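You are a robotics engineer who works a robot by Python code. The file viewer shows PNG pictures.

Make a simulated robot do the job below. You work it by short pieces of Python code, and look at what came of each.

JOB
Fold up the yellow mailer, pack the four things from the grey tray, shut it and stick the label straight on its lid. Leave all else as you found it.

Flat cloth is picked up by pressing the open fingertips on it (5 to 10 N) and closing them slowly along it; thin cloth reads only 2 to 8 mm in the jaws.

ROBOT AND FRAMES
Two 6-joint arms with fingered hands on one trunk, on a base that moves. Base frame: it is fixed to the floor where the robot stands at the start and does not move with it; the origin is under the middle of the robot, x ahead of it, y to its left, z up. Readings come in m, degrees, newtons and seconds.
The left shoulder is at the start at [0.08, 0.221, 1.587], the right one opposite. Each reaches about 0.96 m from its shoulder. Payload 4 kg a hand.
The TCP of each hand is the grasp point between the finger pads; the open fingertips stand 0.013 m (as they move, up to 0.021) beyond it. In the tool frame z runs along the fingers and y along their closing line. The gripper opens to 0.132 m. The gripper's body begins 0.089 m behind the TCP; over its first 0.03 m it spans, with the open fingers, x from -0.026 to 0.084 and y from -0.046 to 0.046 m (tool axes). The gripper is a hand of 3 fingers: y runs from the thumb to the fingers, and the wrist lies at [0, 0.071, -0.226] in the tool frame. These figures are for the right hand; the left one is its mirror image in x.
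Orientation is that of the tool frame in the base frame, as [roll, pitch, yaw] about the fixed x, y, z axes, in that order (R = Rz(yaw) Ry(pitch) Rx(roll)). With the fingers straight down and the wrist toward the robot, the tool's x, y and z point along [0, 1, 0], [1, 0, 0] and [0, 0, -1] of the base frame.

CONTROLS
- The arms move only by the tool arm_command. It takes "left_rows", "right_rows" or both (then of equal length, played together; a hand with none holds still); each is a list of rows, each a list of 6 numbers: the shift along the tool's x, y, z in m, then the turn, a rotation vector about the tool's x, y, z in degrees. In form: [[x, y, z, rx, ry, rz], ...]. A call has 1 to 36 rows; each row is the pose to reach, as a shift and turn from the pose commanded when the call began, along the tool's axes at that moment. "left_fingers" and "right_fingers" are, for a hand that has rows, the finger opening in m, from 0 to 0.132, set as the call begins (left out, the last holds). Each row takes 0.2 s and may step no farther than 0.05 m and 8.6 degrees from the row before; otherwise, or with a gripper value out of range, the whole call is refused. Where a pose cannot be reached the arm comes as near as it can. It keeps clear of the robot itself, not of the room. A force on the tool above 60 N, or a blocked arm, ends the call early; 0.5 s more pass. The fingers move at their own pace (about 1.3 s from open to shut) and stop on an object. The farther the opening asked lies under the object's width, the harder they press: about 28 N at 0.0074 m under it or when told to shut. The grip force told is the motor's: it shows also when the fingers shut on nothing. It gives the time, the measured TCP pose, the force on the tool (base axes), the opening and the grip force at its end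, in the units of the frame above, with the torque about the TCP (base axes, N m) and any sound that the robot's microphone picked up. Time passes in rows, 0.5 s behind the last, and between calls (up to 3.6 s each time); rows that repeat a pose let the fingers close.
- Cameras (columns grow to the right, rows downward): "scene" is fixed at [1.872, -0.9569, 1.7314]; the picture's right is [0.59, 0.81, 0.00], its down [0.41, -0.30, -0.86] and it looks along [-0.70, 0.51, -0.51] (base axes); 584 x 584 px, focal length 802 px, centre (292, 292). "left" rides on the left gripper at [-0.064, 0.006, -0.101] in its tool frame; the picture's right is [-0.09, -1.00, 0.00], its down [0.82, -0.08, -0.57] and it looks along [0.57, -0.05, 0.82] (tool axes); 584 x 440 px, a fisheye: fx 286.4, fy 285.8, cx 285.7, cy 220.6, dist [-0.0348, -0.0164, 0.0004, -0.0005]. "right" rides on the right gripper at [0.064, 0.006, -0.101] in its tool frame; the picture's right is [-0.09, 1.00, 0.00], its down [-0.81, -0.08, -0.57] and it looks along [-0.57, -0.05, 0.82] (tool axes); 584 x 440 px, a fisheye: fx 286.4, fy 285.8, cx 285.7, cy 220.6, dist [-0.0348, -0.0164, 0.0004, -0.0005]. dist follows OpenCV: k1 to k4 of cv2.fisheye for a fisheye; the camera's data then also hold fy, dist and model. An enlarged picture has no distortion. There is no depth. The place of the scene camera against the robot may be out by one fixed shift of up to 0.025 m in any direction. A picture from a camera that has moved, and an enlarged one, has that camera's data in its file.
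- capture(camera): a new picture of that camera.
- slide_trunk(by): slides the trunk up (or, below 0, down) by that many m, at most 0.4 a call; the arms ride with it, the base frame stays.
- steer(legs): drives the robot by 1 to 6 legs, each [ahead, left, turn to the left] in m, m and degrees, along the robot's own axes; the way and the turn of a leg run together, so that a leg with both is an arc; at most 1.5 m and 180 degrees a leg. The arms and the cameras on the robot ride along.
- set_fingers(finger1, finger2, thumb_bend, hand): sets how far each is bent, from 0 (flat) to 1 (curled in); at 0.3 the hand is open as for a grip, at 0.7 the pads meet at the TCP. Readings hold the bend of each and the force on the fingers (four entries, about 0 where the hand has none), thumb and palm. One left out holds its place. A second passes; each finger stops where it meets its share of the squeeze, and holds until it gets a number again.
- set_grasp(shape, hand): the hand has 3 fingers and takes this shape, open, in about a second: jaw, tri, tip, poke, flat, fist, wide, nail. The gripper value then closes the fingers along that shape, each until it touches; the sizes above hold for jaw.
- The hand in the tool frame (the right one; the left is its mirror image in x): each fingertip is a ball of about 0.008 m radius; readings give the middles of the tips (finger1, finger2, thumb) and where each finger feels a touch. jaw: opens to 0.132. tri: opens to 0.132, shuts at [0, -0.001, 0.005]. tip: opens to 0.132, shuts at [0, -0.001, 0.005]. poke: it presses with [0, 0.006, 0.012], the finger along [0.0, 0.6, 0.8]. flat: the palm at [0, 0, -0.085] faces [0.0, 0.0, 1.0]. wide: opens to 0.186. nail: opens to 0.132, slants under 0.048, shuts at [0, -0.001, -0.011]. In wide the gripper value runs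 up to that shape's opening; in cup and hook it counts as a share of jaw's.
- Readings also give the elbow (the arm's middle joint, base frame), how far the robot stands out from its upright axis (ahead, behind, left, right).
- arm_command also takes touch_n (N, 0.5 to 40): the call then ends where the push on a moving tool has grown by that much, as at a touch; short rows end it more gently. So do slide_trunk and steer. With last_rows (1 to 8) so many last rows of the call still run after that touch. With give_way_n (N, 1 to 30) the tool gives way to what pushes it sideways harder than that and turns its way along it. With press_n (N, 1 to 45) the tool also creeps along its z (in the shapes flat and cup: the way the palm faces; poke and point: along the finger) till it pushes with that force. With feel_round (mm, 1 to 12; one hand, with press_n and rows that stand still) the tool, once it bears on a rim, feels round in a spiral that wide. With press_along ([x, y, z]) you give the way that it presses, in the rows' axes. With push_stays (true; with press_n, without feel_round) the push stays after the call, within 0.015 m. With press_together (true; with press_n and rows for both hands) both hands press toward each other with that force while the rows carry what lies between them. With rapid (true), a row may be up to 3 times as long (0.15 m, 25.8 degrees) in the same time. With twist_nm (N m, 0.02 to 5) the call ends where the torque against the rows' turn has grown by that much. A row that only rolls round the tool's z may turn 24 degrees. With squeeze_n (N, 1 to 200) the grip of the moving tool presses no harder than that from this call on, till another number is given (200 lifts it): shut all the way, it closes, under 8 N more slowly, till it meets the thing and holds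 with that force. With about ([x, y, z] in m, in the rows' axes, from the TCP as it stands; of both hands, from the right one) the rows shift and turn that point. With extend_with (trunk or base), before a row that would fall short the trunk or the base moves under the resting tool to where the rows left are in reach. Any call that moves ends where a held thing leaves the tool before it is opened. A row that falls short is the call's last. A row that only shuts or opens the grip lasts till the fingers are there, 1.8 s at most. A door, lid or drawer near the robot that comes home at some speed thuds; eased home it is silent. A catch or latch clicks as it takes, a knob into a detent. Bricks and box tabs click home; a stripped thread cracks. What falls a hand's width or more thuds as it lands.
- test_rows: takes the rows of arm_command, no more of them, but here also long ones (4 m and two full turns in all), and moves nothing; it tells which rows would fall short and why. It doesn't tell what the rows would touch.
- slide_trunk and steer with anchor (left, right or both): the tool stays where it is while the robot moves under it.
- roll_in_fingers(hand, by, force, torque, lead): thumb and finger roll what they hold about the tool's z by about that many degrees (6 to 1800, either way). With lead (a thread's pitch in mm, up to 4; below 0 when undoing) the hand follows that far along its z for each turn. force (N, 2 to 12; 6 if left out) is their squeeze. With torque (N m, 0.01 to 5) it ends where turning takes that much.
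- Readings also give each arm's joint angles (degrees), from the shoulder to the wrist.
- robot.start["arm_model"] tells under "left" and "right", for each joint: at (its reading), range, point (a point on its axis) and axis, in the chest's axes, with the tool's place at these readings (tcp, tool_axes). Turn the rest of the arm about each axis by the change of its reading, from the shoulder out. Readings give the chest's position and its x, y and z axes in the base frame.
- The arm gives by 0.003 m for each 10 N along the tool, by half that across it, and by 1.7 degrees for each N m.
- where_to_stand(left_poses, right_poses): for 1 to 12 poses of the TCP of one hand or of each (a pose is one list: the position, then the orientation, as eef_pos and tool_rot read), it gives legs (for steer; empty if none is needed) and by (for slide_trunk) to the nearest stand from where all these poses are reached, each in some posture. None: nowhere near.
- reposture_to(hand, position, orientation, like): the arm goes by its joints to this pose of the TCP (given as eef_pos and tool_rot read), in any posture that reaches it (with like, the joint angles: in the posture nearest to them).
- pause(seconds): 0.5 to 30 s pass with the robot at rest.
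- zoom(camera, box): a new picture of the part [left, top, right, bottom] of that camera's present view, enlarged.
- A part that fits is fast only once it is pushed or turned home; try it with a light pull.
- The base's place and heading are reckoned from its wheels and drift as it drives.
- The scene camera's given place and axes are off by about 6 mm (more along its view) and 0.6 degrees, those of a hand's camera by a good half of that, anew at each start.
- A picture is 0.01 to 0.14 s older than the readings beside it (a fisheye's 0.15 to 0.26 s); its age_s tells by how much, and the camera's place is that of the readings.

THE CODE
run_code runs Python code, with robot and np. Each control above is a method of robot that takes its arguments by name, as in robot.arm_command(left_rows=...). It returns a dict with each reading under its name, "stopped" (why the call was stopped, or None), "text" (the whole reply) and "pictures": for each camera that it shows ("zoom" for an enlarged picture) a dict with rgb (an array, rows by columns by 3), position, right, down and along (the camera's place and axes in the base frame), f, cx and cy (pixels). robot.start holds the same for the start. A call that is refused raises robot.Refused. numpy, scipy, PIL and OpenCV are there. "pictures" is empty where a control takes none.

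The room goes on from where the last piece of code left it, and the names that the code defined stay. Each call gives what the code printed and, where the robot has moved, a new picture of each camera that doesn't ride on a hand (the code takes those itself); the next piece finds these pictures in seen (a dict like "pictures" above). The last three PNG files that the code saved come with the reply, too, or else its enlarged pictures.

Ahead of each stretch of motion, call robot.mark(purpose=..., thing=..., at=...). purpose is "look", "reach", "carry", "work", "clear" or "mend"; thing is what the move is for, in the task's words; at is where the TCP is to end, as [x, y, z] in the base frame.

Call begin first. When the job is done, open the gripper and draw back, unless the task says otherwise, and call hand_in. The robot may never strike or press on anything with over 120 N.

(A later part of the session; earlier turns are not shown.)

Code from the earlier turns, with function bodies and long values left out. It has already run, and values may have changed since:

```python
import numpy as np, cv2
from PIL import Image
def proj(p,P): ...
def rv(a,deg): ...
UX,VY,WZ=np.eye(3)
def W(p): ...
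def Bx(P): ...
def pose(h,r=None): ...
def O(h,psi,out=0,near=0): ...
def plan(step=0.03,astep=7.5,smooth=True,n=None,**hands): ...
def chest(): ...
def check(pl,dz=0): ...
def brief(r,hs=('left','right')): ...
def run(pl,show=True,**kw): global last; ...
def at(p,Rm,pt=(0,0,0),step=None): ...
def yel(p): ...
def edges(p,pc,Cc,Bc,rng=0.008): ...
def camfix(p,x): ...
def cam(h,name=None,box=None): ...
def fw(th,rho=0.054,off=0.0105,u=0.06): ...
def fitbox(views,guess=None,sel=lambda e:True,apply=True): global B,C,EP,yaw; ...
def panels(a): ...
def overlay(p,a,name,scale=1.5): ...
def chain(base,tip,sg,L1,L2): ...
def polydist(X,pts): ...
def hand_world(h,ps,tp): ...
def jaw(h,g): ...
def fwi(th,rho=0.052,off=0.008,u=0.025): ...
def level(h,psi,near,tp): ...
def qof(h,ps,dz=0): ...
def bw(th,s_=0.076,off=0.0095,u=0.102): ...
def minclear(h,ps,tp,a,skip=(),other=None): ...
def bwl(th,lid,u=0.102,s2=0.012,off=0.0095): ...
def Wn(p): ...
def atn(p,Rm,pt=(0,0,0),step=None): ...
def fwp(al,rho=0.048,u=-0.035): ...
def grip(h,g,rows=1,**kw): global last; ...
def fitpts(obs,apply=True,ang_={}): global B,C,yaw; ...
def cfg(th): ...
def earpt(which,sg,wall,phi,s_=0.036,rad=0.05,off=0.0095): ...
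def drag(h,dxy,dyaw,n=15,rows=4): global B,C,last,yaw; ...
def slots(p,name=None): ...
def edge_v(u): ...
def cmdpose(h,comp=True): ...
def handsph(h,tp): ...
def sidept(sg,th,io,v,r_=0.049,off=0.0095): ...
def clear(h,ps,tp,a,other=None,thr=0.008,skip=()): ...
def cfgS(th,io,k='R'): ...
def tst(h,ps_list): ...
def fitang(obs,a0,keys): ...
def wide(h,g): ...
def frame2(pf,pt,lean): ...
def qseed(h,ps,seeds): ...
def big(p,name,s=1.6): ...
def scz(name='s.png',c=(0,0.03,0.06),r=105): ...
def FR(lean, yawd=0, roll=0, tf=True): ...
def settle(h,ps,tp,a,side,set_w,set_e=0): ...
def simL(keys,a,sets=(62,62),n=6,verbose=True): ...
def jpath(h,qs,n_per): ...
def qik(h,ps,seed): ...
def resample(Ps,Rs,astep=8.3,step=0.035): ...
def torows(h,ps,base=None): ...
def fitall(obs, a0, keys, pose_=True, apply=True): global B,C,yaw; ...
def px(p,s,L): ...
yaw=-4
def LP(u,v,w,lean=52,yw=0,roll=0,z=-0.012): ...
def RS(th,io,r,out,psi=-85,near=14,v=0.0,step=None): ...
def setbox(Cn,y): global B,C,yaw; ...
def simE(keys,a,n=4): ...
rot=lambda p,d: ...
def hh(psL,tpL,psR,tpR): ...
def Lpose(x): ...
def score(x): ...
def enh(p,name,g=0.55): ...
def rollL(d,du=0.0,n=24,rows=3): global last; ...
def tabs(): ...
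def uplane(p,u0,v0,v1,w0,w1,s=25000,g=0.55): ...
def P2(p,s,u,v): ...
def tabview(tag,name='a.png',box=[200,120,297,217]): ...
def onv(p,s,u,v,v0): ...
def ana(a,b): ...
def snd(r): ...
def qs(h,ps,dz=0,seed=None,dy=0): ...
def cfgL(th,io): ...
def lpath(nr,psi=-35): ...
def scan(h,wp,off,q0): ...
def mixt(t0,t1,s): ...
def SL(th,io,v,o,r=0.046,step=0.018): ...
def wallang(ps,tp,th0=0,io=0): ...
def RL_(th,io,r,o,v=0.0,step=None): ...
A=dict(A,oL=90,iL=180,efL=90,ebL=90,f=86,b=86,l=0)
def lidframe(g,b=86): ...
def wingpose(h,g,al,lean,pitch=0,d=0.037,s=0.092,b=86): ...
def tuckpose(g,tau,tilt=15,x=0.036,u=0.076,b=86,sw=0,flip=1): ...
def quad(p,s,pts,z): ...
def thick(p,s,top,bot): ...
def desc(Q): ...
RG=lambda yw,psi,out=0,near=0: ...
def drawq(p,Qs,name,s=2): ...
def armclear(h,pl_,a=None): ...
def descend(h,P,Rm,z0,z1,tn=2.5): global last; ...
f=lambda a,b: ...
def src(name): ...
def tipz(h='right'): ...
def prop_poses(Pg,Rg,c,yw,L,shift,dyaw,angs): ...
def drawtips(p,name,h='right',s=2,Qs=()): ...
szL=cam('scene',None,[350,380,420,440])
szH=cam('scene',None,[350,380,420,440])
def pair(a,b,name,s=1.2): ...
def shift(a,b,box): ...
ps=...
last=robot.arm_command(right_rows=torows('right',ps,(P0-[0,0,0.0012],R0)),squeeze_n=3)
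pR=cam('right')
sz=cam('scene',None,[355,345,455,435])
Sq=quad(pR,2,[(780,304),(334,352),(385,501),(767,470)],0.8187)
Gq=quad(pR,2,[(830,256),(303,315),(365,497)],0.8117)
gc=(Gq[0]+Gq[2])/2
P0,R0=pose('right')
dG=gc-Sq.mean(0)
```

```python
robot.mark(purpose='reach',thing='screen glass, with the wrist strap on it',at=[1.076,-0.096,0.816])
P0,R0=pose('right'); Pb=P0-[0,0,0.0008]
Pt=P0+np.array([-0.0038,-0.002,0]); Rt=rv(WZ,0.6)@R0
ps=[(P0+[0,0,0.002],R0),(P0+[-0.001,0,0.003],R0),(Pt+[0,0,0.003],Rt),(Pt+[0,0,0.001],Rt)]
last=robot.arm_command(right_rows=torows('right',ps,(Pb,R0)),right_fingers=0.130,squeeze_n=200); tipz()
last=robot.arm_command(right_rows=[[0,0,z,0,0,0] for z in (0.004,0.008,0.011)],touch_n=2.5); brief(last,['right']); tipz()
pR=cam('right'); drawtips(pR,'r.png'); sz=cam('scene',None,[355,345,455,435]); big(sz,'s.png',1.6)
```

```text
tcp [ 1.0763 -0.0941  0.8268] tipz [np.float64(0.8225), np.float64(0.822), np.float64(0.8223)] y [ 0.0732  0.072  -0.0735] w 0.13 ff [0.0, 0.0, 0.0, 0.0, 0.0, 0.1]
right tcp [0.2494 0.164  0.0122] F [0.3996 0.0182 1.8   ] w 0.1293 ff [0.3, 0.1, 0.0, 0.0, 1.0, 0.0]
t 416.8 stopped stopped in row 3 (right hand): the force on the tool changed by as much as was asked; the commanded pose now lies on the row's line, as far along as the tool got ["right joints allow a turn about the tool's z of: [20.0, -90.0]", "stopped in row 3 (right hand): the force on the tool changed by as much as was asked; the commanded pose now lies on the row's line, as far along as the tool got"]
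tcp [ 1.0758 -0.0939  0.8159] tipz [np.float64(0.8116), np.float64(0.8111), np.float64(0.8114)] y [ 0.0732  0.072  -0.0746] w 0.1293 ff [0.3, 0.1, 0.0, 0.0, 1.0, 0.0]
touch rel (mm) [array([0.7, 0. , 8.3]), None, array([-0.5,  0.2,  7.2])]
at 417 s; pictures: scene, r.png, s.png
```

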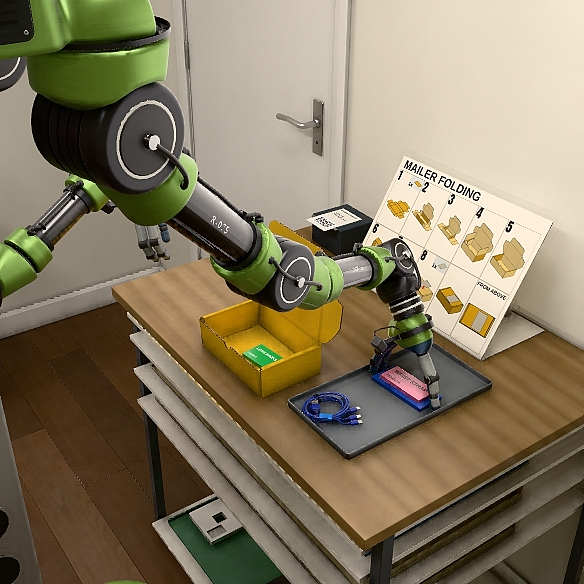

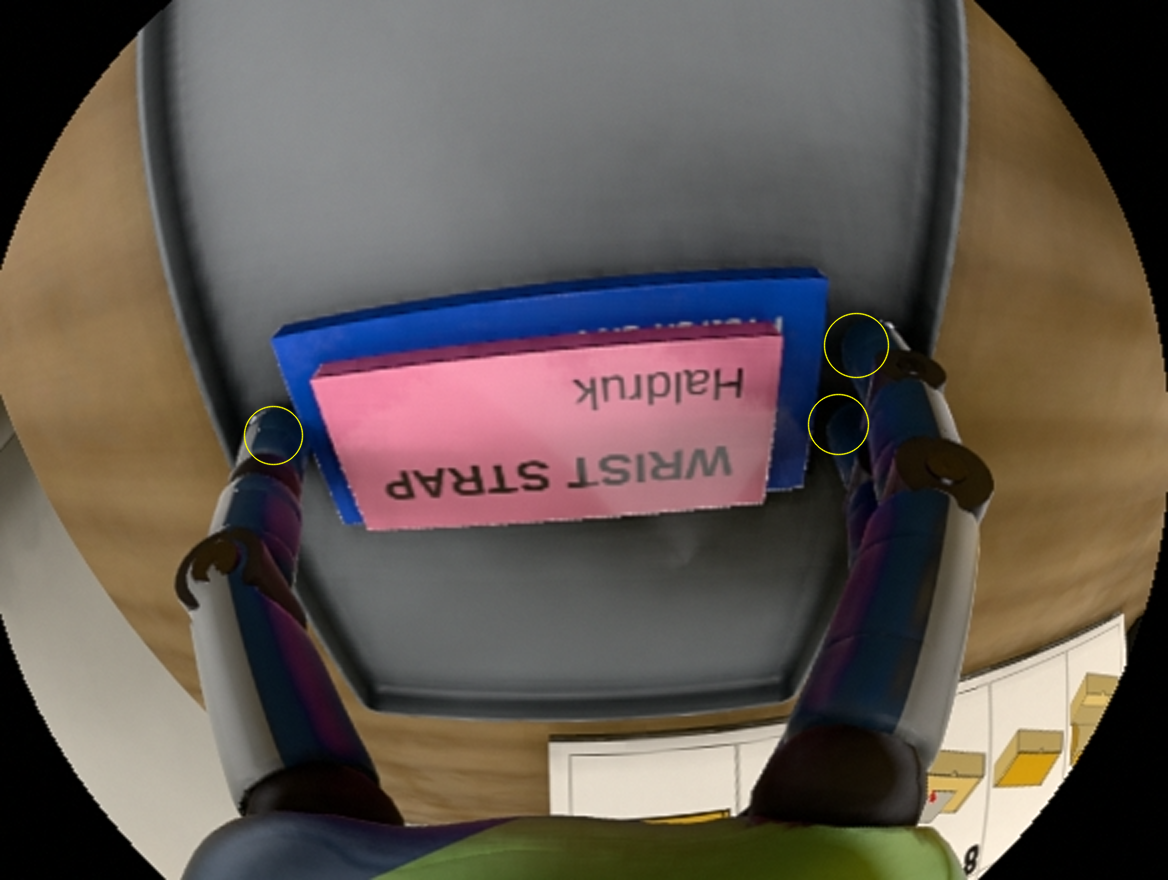

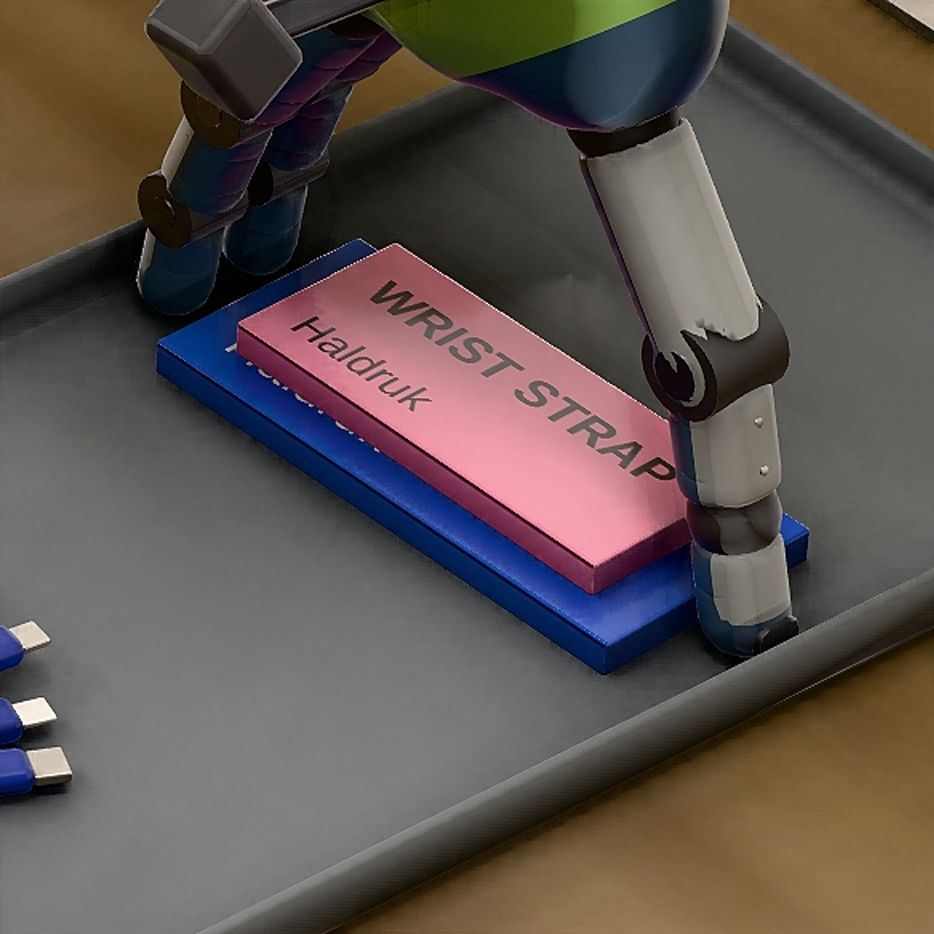

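```python
P0,R0=pose('right'); print(P0,last['right_tool_rot'])
Rlev=R0.copy(); yw0=-0.2
def RL(dy,out=0,near=0): return rv(UX,near)@rv(VY,out)@rv(WZ,dy)@Rlev
dyb=yaw-yw0
zt=P0[2]-0.8040   # TCP over the pack's underside
wr=[(P0+[0,-0.001,0.008],RL(0),0.008),(P0+[0,-0.025,0.032],RL(0,0,0),0.028),(np.array([1.062,-0.205,0.878]),RL(1,1,2)),(np.array([1.0,-0.250,0.893]),RL(4,3,4)),(np.array([0.90,-0.256,0.895]),RL(7,4,4)),(W([0.018,-0.002,0.088]),RL(8,4,4),0.035),(W([0.008,0.001,0.058]),RL(6,2,2),0.028),(W([0.007,0.002,0.030]),RL(4,0,0),0.022),(W([0.007,0.002,0.0078+zt+0.001]),RL(4),0.009)]
plc=plan(right=wr,step=0.043); check(plc); print(armclear('right',plc['right']))
for ps in plc['right']:
    cs=[Bx(ps[0]+ps[1]@np.array([a,b,zt])) for a in(-.03,.03) for b in (-.063,.063)]
    print(np.round(Bx(ps[0]),3),'pack low',round(min(c[2] for c in cs),4),'u',round(min(c[0] for c in cs),3),round(max(c[0] for c in cs),3),'v',round(min(c[1] for c in cs),3),round(max(c[1] for c in cs),3),clear('right',ps,jaw('right',0.122),A,thr=0.016))
```

```text
[ 1.0758 -0.0939  0.8159] [179.6, 0.0, -90.3]
right rows 14 err 0.0 min margin (1, array([ -40.,   16.,    0.,   85.,  -36., -114.,  -69.])) end [ -44.   30.    0.   50.  -31. -106.  -53.]
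every row is in reach
right fingertips at the last pose, as now bent (base frame): [[0.754, -0.263, 0.821], [0.752, -0.239, 0.821], [0.901, -0.241, 0.821]]
[57, 57, 54, 58, 70, 79, 79, 83, 85, 83, 71, 50, 39, 39]
[0.249 0.163 0.02 ] pack low 0.0076 u 0.185 0.313 v 0.13 0.196 f1T/table:9 f2T/table:9 thT/table:9
[0.25  0.146 0.039] pack low 0.0269 u 0.186 0.314 v 0.113 0.178 
[0.25  0.113 0.056] pack low 0.0428 u 0.185 0.314 v 0.08 0.146 
[0.244 0.068 0.069] pack low 0.0554 u 0.18 0.309 v 0.035 0.102 
[0.229 0.034 0.08 ] pack low 0.0648 u 0.164 0.294 v 0.0 0.069 
[0.192 0.008 0.088] pack low 0.0713 u 0.126 0.257 v -0.028 0.045 
[0.152 0.    0.09 ] pack low 0.0725 u 0.085 0.217 v -0.037 0.039 
[ 0.108 -0.004  0.091] pack low 0.0729 u 0.04 0.174 v -0.043 0.036 
[ 0.068 -0.006  0.091] pack low 0.0727 u -0.0 0.133 v -0.046 0.035 
[ 0.029 -0.004  0.09 ] pack low 0.0711 u -0.039 0.095 v -0.044 0.038 thT/iR:10 thT/oR:12
[ 0.012 -0.001  0.078] pack low 0.0612 u -0.056 0.078 v -0.04 0.04 thT/iR:16
[0.008 0.001 0.049] pack low 0.0349 u -0.059 0.074 v -0.037 0.04 
[0.007 0.002 0.029] pack low 0.017 u -0.059 0.073 v -0.035 0.039 
[0.007 0.002 0.021] pack low 0.0084 u -0.059 0.073 v -0.035 0.039 f1T/base:8 f2T/base:8 thT/base:8 f1T/table:10 f2T/table:10 thT/table:10
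at 417 s; pictures: scene
```

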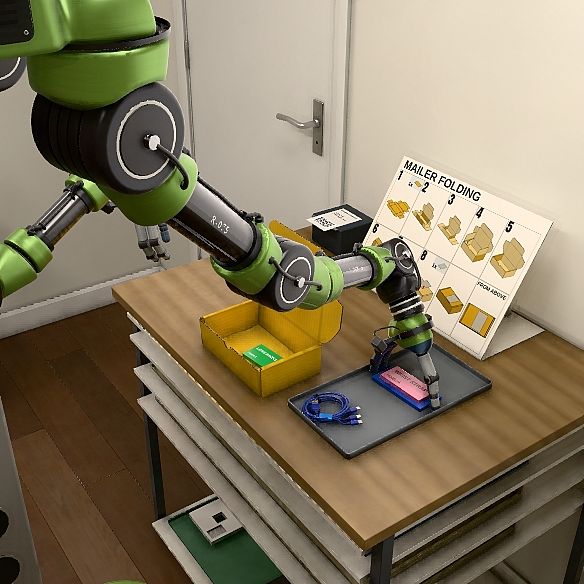

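```python
wr=[(P0+[0,-0.001,0.008],RL(0),0.008),(P0+[0,-0.025,0.033],RL(0,0,0),0.028),(np.array([1.062,-0.205,0.882]),RL(2,1,2)),(np.array([1.0,-0.250,0.897]),RL(6,3,4.5)),(np.array([0.90,-0.256,0.898]),RL(10,4,5)),(W([0.016,-0.002,0.091]),RL(10,4,5),0.035),(W([0.007,0.001,0.058]),RL(7,2,2),0.028),(W([0.007,0.002,0.030]),RL(4,0,0),0.022),(W([0.007,0.002,0.0078+zt+0.001]),RL(4),0.009)]
plc=plan(right=wr,step=0.043); check(plc)
Pfl=P0.copy()
last=robot.arm_command(right_rows=[[0,0,0,0,0,0]]*3,press_n=16,push_stays=True); brief(last,['right']); tipz()
last=robot.arm_command(right_rows=[[0,0,0,0,0,0]]*4,right_fingers=0.110,squeeze_n=14,press_n=14); brief(last,['right']); tipz(); print(last['right_finger_force'],last['right_tool_rot'])
pR0=cam('right'); drawtips(pR0,'r.png'); sz2=cam('scene',None,[355,345,455,435]); big(sz2,'s.png',1.6)
```

```text
right rows 15 err 0.0 min margin (3, array([ -44.,   21.,    0.,   78.,  -36., -112.,  -65.])) end [ -44.   30.    0.   50.  -31. -106.  -53.]
every row is in reach
right fingertips at the last pose, as now bent (base frame): [[0.754, -0.263, 0.821], [0.752, -0.239, 0.821], [0.901, -0.241, 0.821]]
right tcp [0.2482 0.1647 0.0106] F [ 3.0742 -3.7642 15.8   ] w 0.1304 ff [5.9, 2.3, 0.0, 0.0, 7.5, 0.1]
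t 418.0 stopped None ["right joints allow a turn about the tool's z of: [10.0, -90.0]"]
tcp [ 1.0747 -0.0931  0.8143] tipz [np.float64(0.8092), np.float64(0.8102), np.float64(0.8098)] y [ 0.0736  0.0741 -0.0746] w 0.1304 ff [5.9, 2.3, 0.0, 0.0, 7.5, 0.1]
touch rel (mm) [array([0.2, 1.2, 5.1]), array([ 0.4, -0.9,  7.3]), array([-0.6, -0.4,  6.1])]
right tcp [0.2487 0.1653 0.0115] F [-0.0408 -1.3032 17.    ] w 0.1171 ff [9.4, 8.7, 0.0, 0.0, 15.7, 0.1]
t 419.3 stopped None ["right joints allow a turn about the tool's z of: [10.0, -90.0]"]
tcp [ 1.0752 -0.0925  0.8152] tipz [np.float64(0.812), np.float64(0.811), np.float64(0.8109)] y [ 0.0685  0.0678 -0.0691] w 0.1171 ff [9.4, 8.7, 0.0, 0.0, 15.7, 0.1]
touch rel (mm) [array([0.6, 2.4, 6. ]), array([ 1.1, -2.1,  1.2]), array([0.4, 1.1, 3.7])]
14.0 [179.4, 0.3, -90.2]
at 419 s; pictures: scene, r.png, s.png
```

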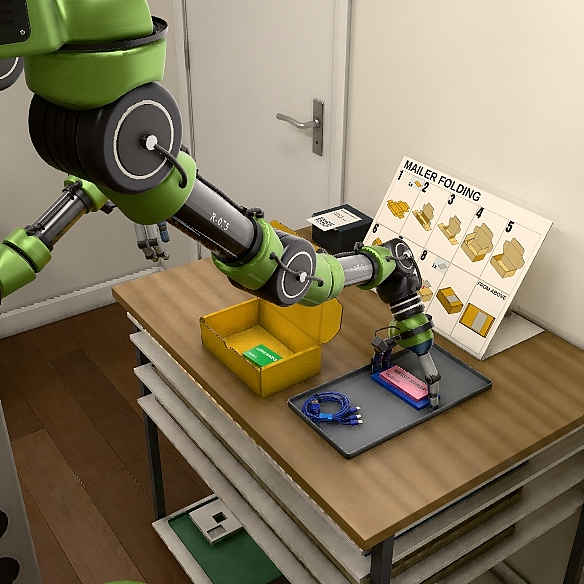

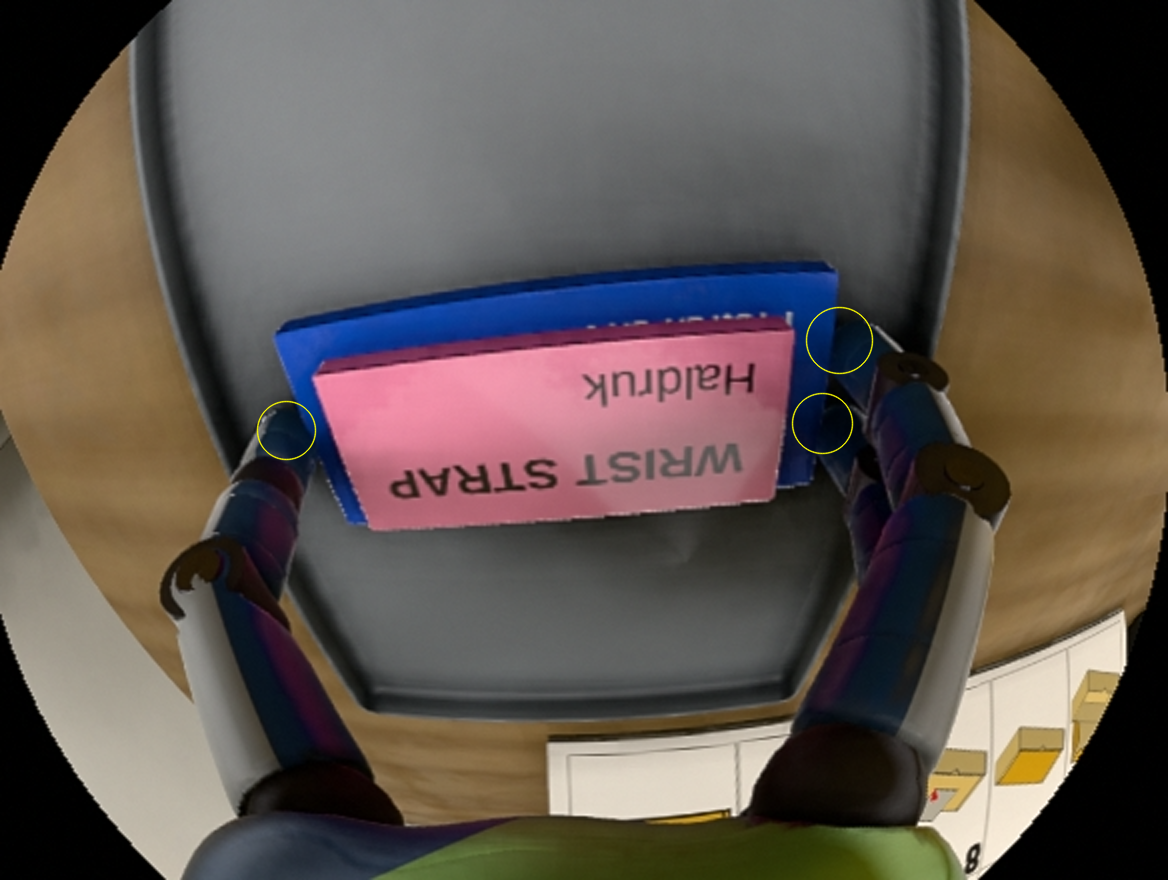

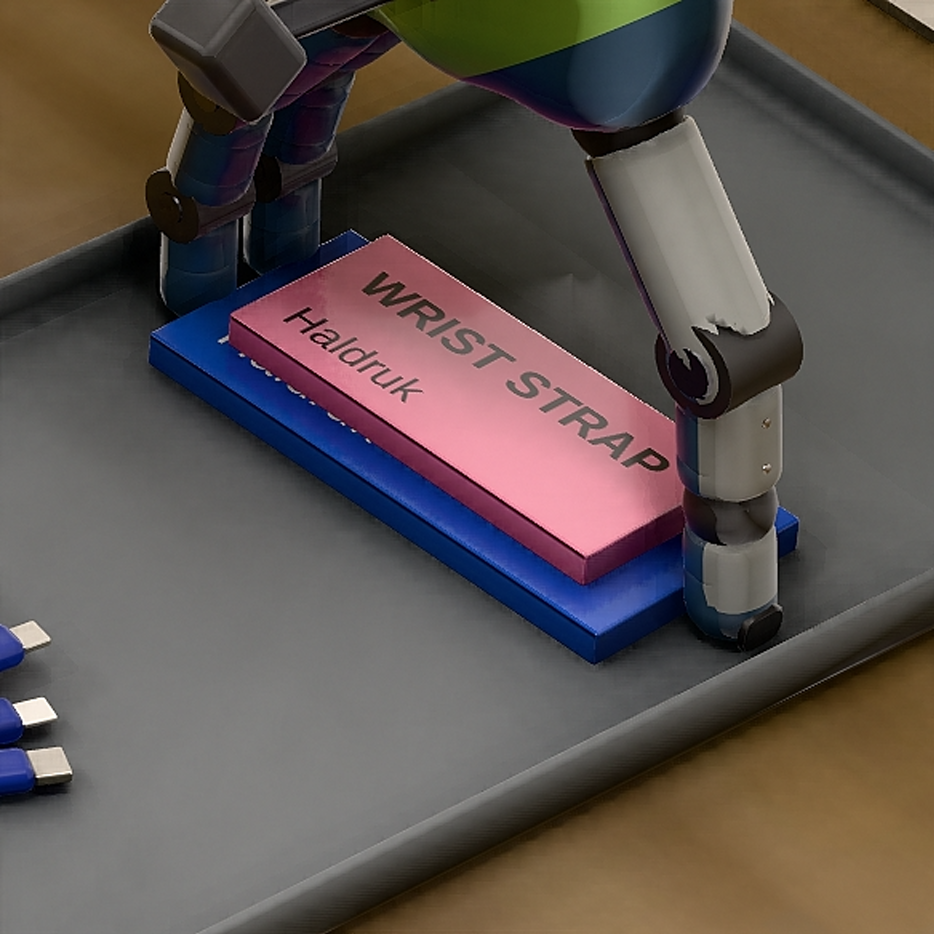

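```python
robot.mark(purpose='carry',thing='screen glass and wrist strap into the mailer',at=[float(x) for x in W([0.007,0.002,0.020])])
P0,R0=pose('right'); Fz=last['right_wrist_force'][2]
psc=list(plc['right']); psc[-1]=(psc[-1][0]+[0,0,0.0005],psc[-1][1])
last=robot.arm_command(right_rows=torows('right',psc,(P0-[0,0,0.00033*Fz],R0)),squeeze_n=5); brief(last,['right']); tipz()
if not last['stopped']:
    if last['right_wrist_force'][2]<1.2:
        last=robot.arm_command(right_rows=[[0,0,z,0,0,0] for z in (0.002,0.004)],touch_n=1.5); brief(last,['right']); tipz()
pR=cam('right'); drawtips(pR,'r.png'); s7=scz(None,c=(0.0,0.0,0.05),r=70); big(s7,'s.png',1.6)
```

```text
right tcp [ 0.0046 -0.0001  0.0201] F [ 0.4132 -0.2815  0.4   ] w 0.1175 ff [3.1, 3.7, 0.0, 0.0, 6.5, 0.0]
t 423.1 stopped None ["right joints allow a turn about the tool's z of: [230.0, -110.0]"]
tcp [ 0.8238 -0.2467  0.8238] tipz [np.float64(0.8195), np.float64(0.8194), np.float64(0.8191)] y [ 0.0668  0.0665 -0.0707] w 0.1175 ff [3.1, 3.7, 0.0, 0.0, 6.5, 0.0]
touch rel (mm) [array([-1.3, -5.5, -1.2]), array([-0.1, -4.5, -1. ]), array([-0.1,  7.7,  0. ])]
right tcp [0.0051 0.0002 0.0199] F [-0.5903 -0.2271  0.5   ] w 0.1174 ff [2.9, 3.9, 0.0, 0.1, 6.5, 0.1]
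t 424.2 stopped stopped in row 2 (right hand): the force on the tool changed by as much as was asked; the commanded pose now lies on the row's line, as far along as the tool got ["right joints allow a turn about the tool's z of: [230.0, -110.0]", "stopped in row 2 (right hand): the force on the tool changed by as much as was asked; the commanded pose now lies on the row's line, as far along as the tool got"]
tcp [ 0.8243 -0.2464  0.8236] tipz [np.float64(0.8193), np.float64(0.8192), np.float64(0.8189)] y [ 0.0668  0.0665 -0.0707] w 0.1174 ff [2.9, 3.9, 0.0, 0.1, 6.5, 0.1]
touch rel (mm) [array([-1. , -5.4, -0.2]), array([ 0.8, -4.6, -0.8]), array([ 0. ,  7.9, -1.6])]
at 424 s; pictures: scene, r.png, s.png
```

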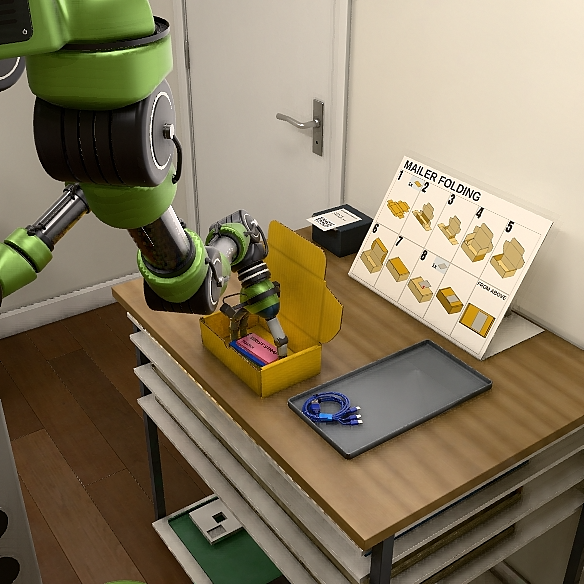

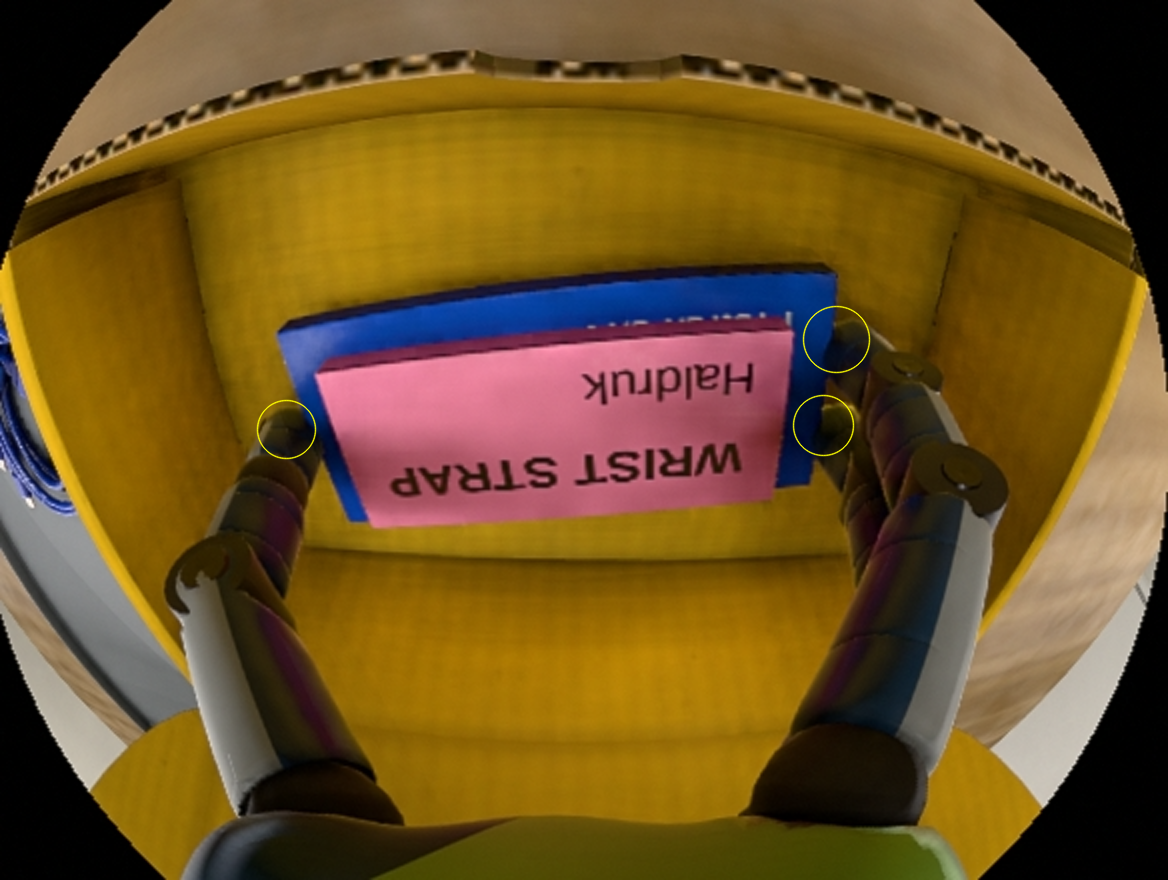

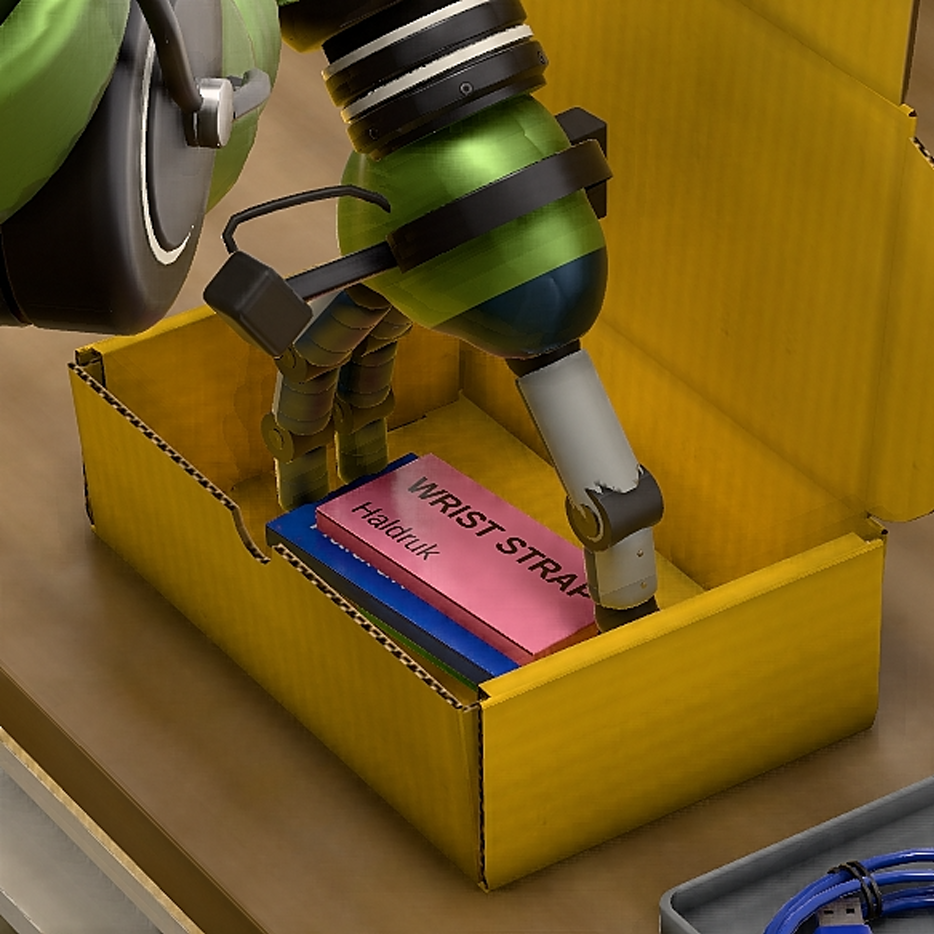

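```python
sc_=cam('scene',None,[285,372,375,448]); big(sc_,'s.png',1.8)
```

```text
at 424 s; pictures: s.png
```

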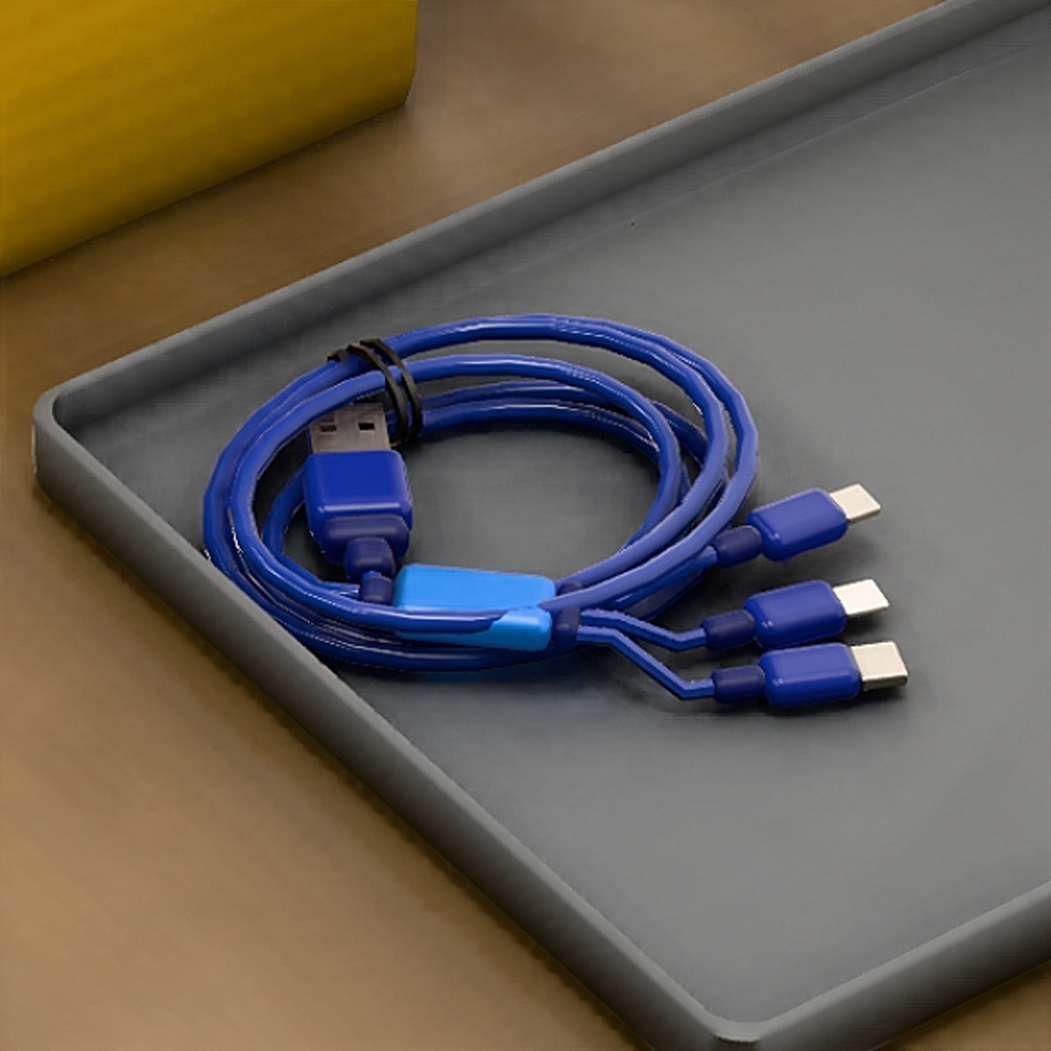

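```python
def topview(p,c,z,half=0.09,res=0.0002):
    n=int(2*half/res); xs=c[0]+(np.arange(n)-n/2)*res; ys=c[1]-(np.arange(n)-n/2)*res
    X,Y=np.meshgrid(xs,ys); P=np.stack([X,Y,np.full_like(X,z)],-1)
    uv=proj(p,P.reshape(-1,3)).reshape(n,n,2).astype(np.float32)
    im=cv2.remap(p['rgb'],uv[...,0],uv[...,1],cv2.INTER_CUBIC)
    for g in np.arange(np.ceil((c[0]-half)/0.02)*0.02,c[0]+half,0.02):
        x=int((g-c[0])/res+n/2); cv2.line(im,(x,0),(x,12),(255,255,255),1); cv2.putText(im,'%.2f'%g,(x-16,26),0,0.45,(255,255,255),1)
    for g in np.arange(np.ceil((c[1]-half)/0.02)*0.02,c[1]+half,0.02):
        y=int(-(g-c[1])/res+n/2); cv2.line(im,(0,y),(12,y),(255,255,255),1); cv2.putText(im,'%.2f'%g,(14,y+4),0,0.45,(255,255,255),1)
    return im,(lambda x,y:(int((x-c[0])/res+n/2),int(-(y-c[1])/res+n/2)))
im,f=topview(sc_,(1.045,-0.245),0.816); Image.fromarray(im).save('s.png')
```

```text
at 424 s; pictures: s.png
```

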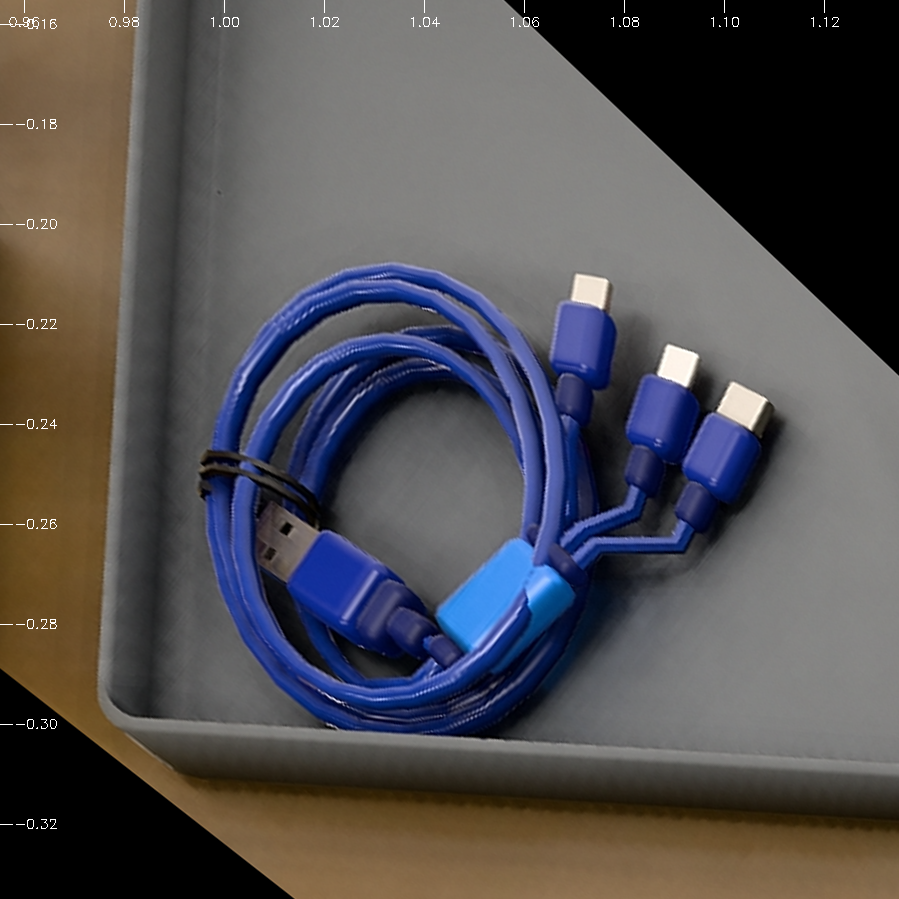

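```python
cp,cR=chest(); q0=[-20,15,0,85,-30,-110,-40]
for dz in (0,0.06,0.085,0.11):
    print('dz',dz)
    for nm,ps in (('coil',(np.array([1.032,-0.255,0.817]),RG(0,-122))),('coil lean',(np.array([1.032,-0.255,0.817]),RG(0,-122,4,4))),('coil hi',(np.array([1.032,-0.255,0.86]),RG(0,-122,4,4))),('mid',(np.array([0.95,-0.25,0.90]),RG(0,-100,5,5))),('box hi',at([0.0,0,0.095],O('right',-95,4,4))),('box lo',at([0,0,0.036],O('right',-100))),('box lo',at([0,0,0.036],O('right',-90)))):
        print('  ',nm,qs('right',ps,dz,q0))
```

```text
dz 0
   coil (array([ -21.,   14.,    0.,   74.,  -27., -119.,  -45.]), np.float64(0.0), -4)
   coil lean (array([ -20.,   11.,    0.,   80.,  -25., -115.,  -45.]), np.float64(0.0), 0)
   coil hi (array([ -20.,   10.,    0.,   87.,  -26., -122.,  -49.]), np.float64(0.0), -7)
   mid (array([ -31.,   13.,    0.,   91.,  -33., -120.,  -62.]), np.float64(0.0), -5)
   box hi (array([ -43.,   26.,    0.,   70.,  -29., -120.,  -49.]), np.float64(0.0), -5)
   box lo (array([ -43.,   34.,    0.,   48.,  -24., -114.,  -39.]), np.float64(0.0), 1)
   box lo (array([ -44.,   32.,    0.,   51.,  -29., -111.,  -49.]), np.float64(0.0), 4)
dz 0.06
   coil (array([ -21.,   17.,    0.,   60.,  -25., -109.,  -40.]), np.float64(0.0), 6)
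   coil lean (array([ -20.,   13.,    0.,   67.,  -23., -106.,  -40.]), np.float64(0.0), 9)
   coil hi (array([ -20.,   11.,    0.,   77.,  -24., -113.,  -44.]), np.float64(0.0), 2)
   mid (array([ -31.,   13.,    0.,   81.,  -30., -111.,  -56.]), np.float64(0.0), 4)
   box hi (array([ -43.,   27.,    0.,   59.,  -26., -111.,  -43.]), np.float64(0.0), 4)
   box lo (array([-43.,  46.,   0.,  14., -22., -94., -31.]), np.float64(0.0), 12)
   box lo (array([-44.,  39.,   0.,  27., -27., -96., -41.]), np.float64(0.0), 19)
dz 0.085
   coil (array([ -21.,   19.,    0.,   53.,  -24., -104.,  -37.]), np.float64(0.0), 11)
   coil lean (array([ -20.,   14.,    0.,   60.,  -22., -101.,  -39.]), np.float64(0.0), 14)
   coil hi (array([ -20.,   12.,    0.,   71.,  -23., -109.,  -42.]), np.float64(0.0), 6)
   mid (array([ -31.,   13.,    0.,   77.,  -29., -108.,  -54.]), np.float64(0.0), 7)
   box hi (array([ -43.,   29.,    0.,   52.,  -26., -106.,  -41.]), np.float64(0.0), 9)
   box lo (array([-43.,  45.,   0.,  12., -22., -89., -29.]), np.float64(0.0073), 10)
   box lo (array([-44.,  45.,   0.,  12., -27., -86., -36.]), np.float64(0.0044), 10)
dz 0.11
   coil (array([-21.,  22.,   0.,  43., -24., -98., -35.]), np.float64(0.0), 17)
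   coil lean (array([-20.,  16.,   0.,  53., -22., -96., -36.]), np.float64(0.0), 19)
   coil hi (array([ -20.,   13.,    0.,   65.,  -23., -104.,  -40.]), np.float64(0.0), 11)
   mid (array([ -31.,   14.,    0.,   71.,  -29., -104.,  -51.]), np.float64(0.0), 11)
   box hi (array([ -44.,   31.,    0.,   45.,  -25., -101.,  -39.]), np.float64(0.0), 14)
   box lo (array([-43.,  43.,   0.,  12., -22., -85., -28.]), np.float64(0.0153), 10)
   box lo (array([-44.,  43.,   0.,  12., -27., -82., -35.]), np.float64(0.0125), 10)
at 424 s; pictures: none, as the robot has not moved
```

```python
robot.mark(purpose='clear',thing='screen glass and wrist strap',at=[float(x) for x in W([0.005,0,0.078])])
last=robot.arm_command(right_rows=[[0,0,0,0,0,0],[0,0,0,0,0,0],[0,0,-0.003,0,0,0]],right_fingers=0.131,squeeze_n=200); tipz()
last=robot.slide_trunk(by=0.055); brief(last,['right'])
robot.mark(purpose='reach',thing='cable in the grey tray',at=[1.032,-0.255,0.818])
Rc=RG(0,-124)
wr=[(W([0.012,-0.002,0.095]),O('right',-88,3,3),0.02),(np.array([0.93,-0.255,0.903]),RG(0,-102,5,5)),(np.array([1.02,-0.256,0.885]),RG(0,-119,4,4)),(np.array([1.032,-0.255,0.848]),RG(0,-124,1,1),0.025)]
pl=plan(right=wr,step=0.04); check(pl); print([clear('right',ps,jaw('right',0.132 if i<3 else 0.10),A,thr=0.014) for i,ps in enumerate(pl['right'])])
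```

```text
tcp [ 0.8263 -0.2476  0.8271] tipz [np.float64(0.8223), np.float64(0.8232), np.float64(0.8229)] y [ 0.0738  0.0749 -0.0749] w 0.1315 ff [0.0, 0.0, 0.0, 0.0, 0.1, 0.0]
right tcp [0.0068 0.0002 0.0782] F [0.1862 0.3088 0.2   ] w 0.1315 ff [0.1, 0.0, 0.0, 0.0, 0.1, 0.0]
t 427.5 stopped None []
right rows 8 err 0.0 min margin (-2, array([ -22.,   10.,    0.,   83.,  -26., -117.,  -49.])) end [ -21.   14.    0.   70.  -25. -115.  -41.]
right hand would fall short: row 5, 6, 7 (row 5: joint 5 at its end (1 is at the shoulder); short by 0.022 m and 4.0 degrees; another posture of the arm reaches the last pose; with extend_with the robot looks for a place from which the rows are in reach)
right fingertips at the last pose, as now bent (base frame): [[0.964, -0.225, 0.845], [0.977, -0.205, 0.845], [1.094, -0.298, 0.843]]
['', '', '', '', '', '', '', '']
at 427 s; pictures: scene
```

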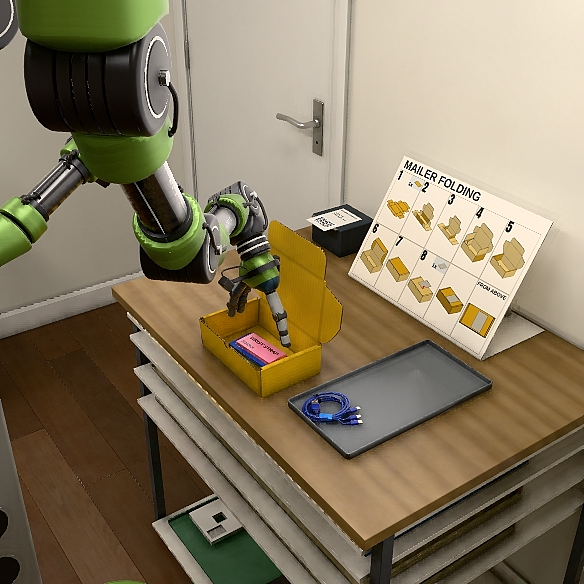

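```python
wr=[(W([0.012,-0.002,0.095]),O('right',-88,3,3),0.02),(np.array([0.93,-0.255,0.901]),RG(0,-100,6,7)),(np.array([1.02,-0.256,0.882]),RG(0,-117,7,8)),(np.array([1.032,-0.255,0.845]),RG(0,-123,3,3),0.025)]
pl=plan(right=wr,step=0.04); check(pl); print([clear('right',ps,jaw('right',0.132 if i<3 else 0.10),A,thr=0.014) for i,ps in enumerate(pl['right'])])
if 'every row' in tst('right',pl['right']):
    run(pl,right_fingers=0.084); tipz()
    pR=cam('right'); drawtips(pR,'r.png')
    im,f=topview(pR,(1.045,-0.245),0.816); P0,R0=pose('right')
    for t in last['right_fingertips']:
        X=P0+R0@np.array(t); cv2.circle(im,f(X[0],X[1]),40,(255,255,0),1)
    Image.fromarray(im).save('s.png')
```

```text
right rows 8 err 0.0 min margin (2, array([ -20.,    9.,    0.,   82.,  -25., -113.,  -46.])) end [ -20.   12.    0.   73.  -24. -112.  -42.]
every row is in reach
right fingertips at the last pose, as now bent (base frame): [[0.963, -0.226, 0.845], [0.976, -0.206, 0.846], [1.094, -0.297, 0.836]]
['', '', '', '', '', '', '', '']
right tcp [0.2133 0.0004 0.0399] F [-0.2225  0.4904 -0.3   ] w 0.0842 ff [0.0, 0.0, 0.1, 0.0, 0.0, 0.0]
t 429.6 stopped None ["right joints allow a turn about the tool's z of: [0.0, -130.0]"]
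tcp [ 1.0323 -0.2557  0.8436] tipz [np.float64(0.8402), np.float64(0.8418), np.float64(0.8355)] y [ 0.0499  0.0502 -0.0513] w 0.0842 ff [0.0, 0.0, 0.1, 0.0, 0.0, 0.0]
at 430 s; pictures: scene, r.png, s.png
```

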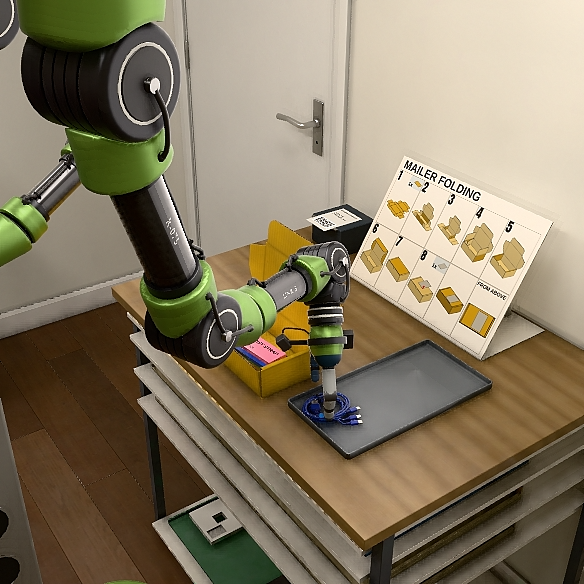

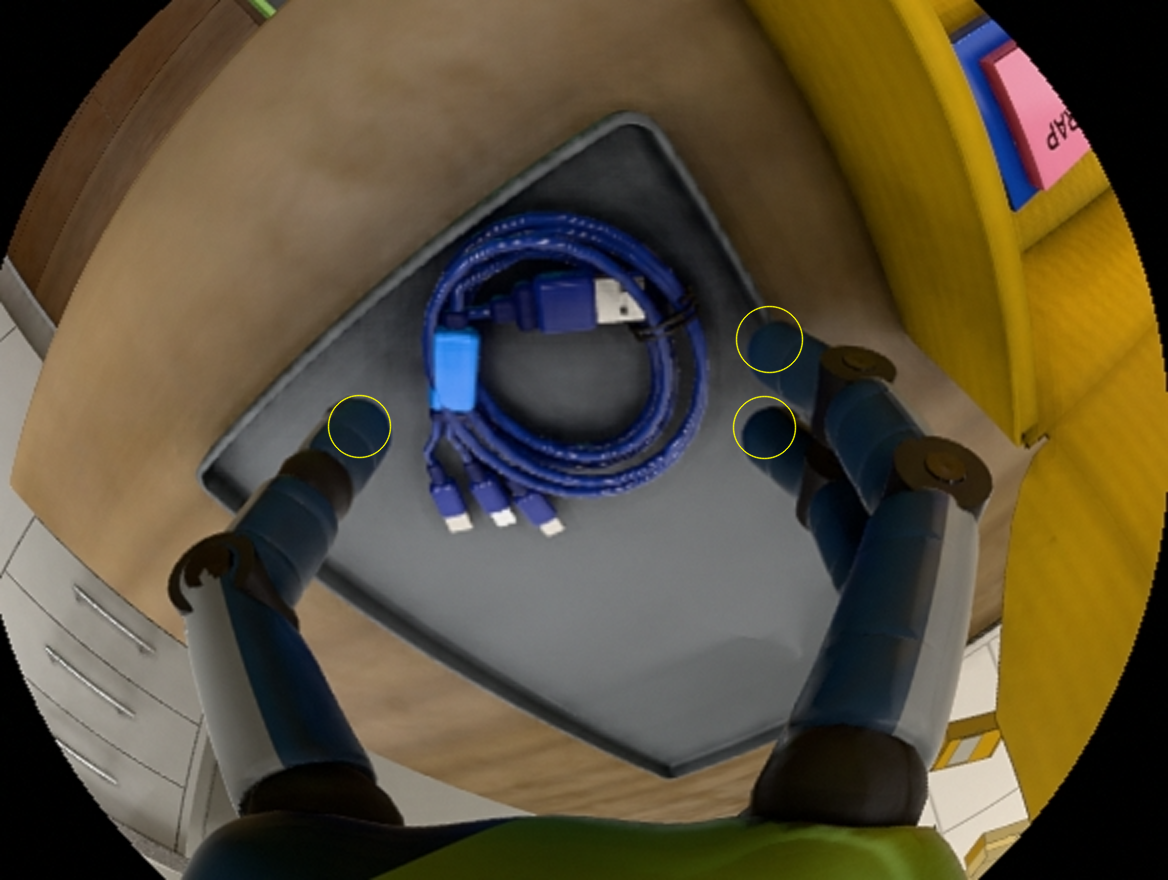

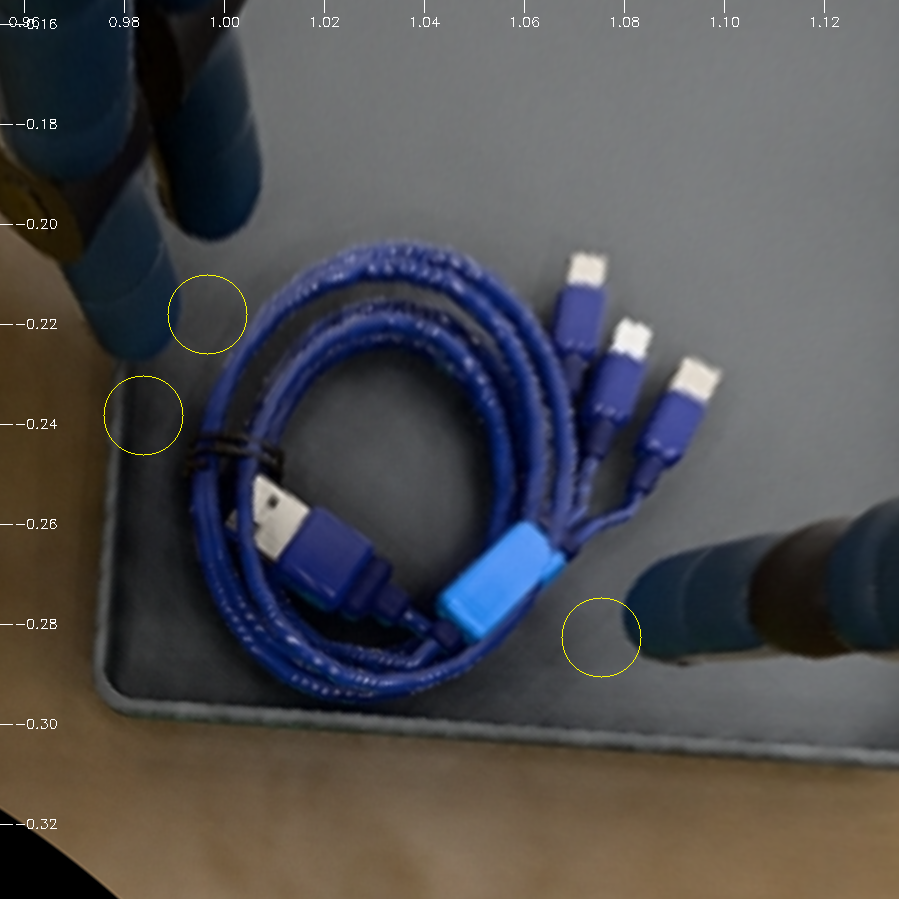

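```python
cp,cR=chest()
for psi in (-126,-129,-132):
    az=np.radians(180+(psi+90)); dirf=np.array([np.cos(az),np.sin(az),0])
    Pc=np.array([0.9995,-0.2185,0])-dirf*0.0485
    print(psi,np.round(Pc,4),[qs('right',(np.r_[Pc[:2],z],RG(0,psi,o,o)))[0][5] for z,o in ((0.819,0),(0.819,0.7),(0.83,1),(0.838,2))],[np.round((Pc+RG(0,psi)@np.array(t))[:2],4) for t in jaw('right',0.081)])
```

```text
-126 [ 1.0387 -0.247   0.    ] [np.float64(-110.0), np.float64(-110.0), np.float64(-111.0), np.float64(-112.0)] [array([ 0.9924, -0.2282]), array([ 1.0066, -0.2088]), array([ 1.0788, -0.2761])]
-129 [ 1.0372 -0.249   0.    ] [np.float64(-111.0), np.float64(-111.0), np.float64(-112.0), np.float64(-113.0)] [array([ 0.9919, -0.2278]), array([ 1.0071, -0.2092]), array([ 1.0757, -0.2802])]
-132 [ 1.0355 -0.251   0.    ] [np.float64(-112.0), np.float64(-112.0), np.float64(-113.0), np.float64(-114.0)] [array([ 0.9915, -0.2274]), array([ 1.0075, -0.2096]), array([ 1.0723, -0.2841])]
at 430 s; pictures: none, as the robot has not moved
```

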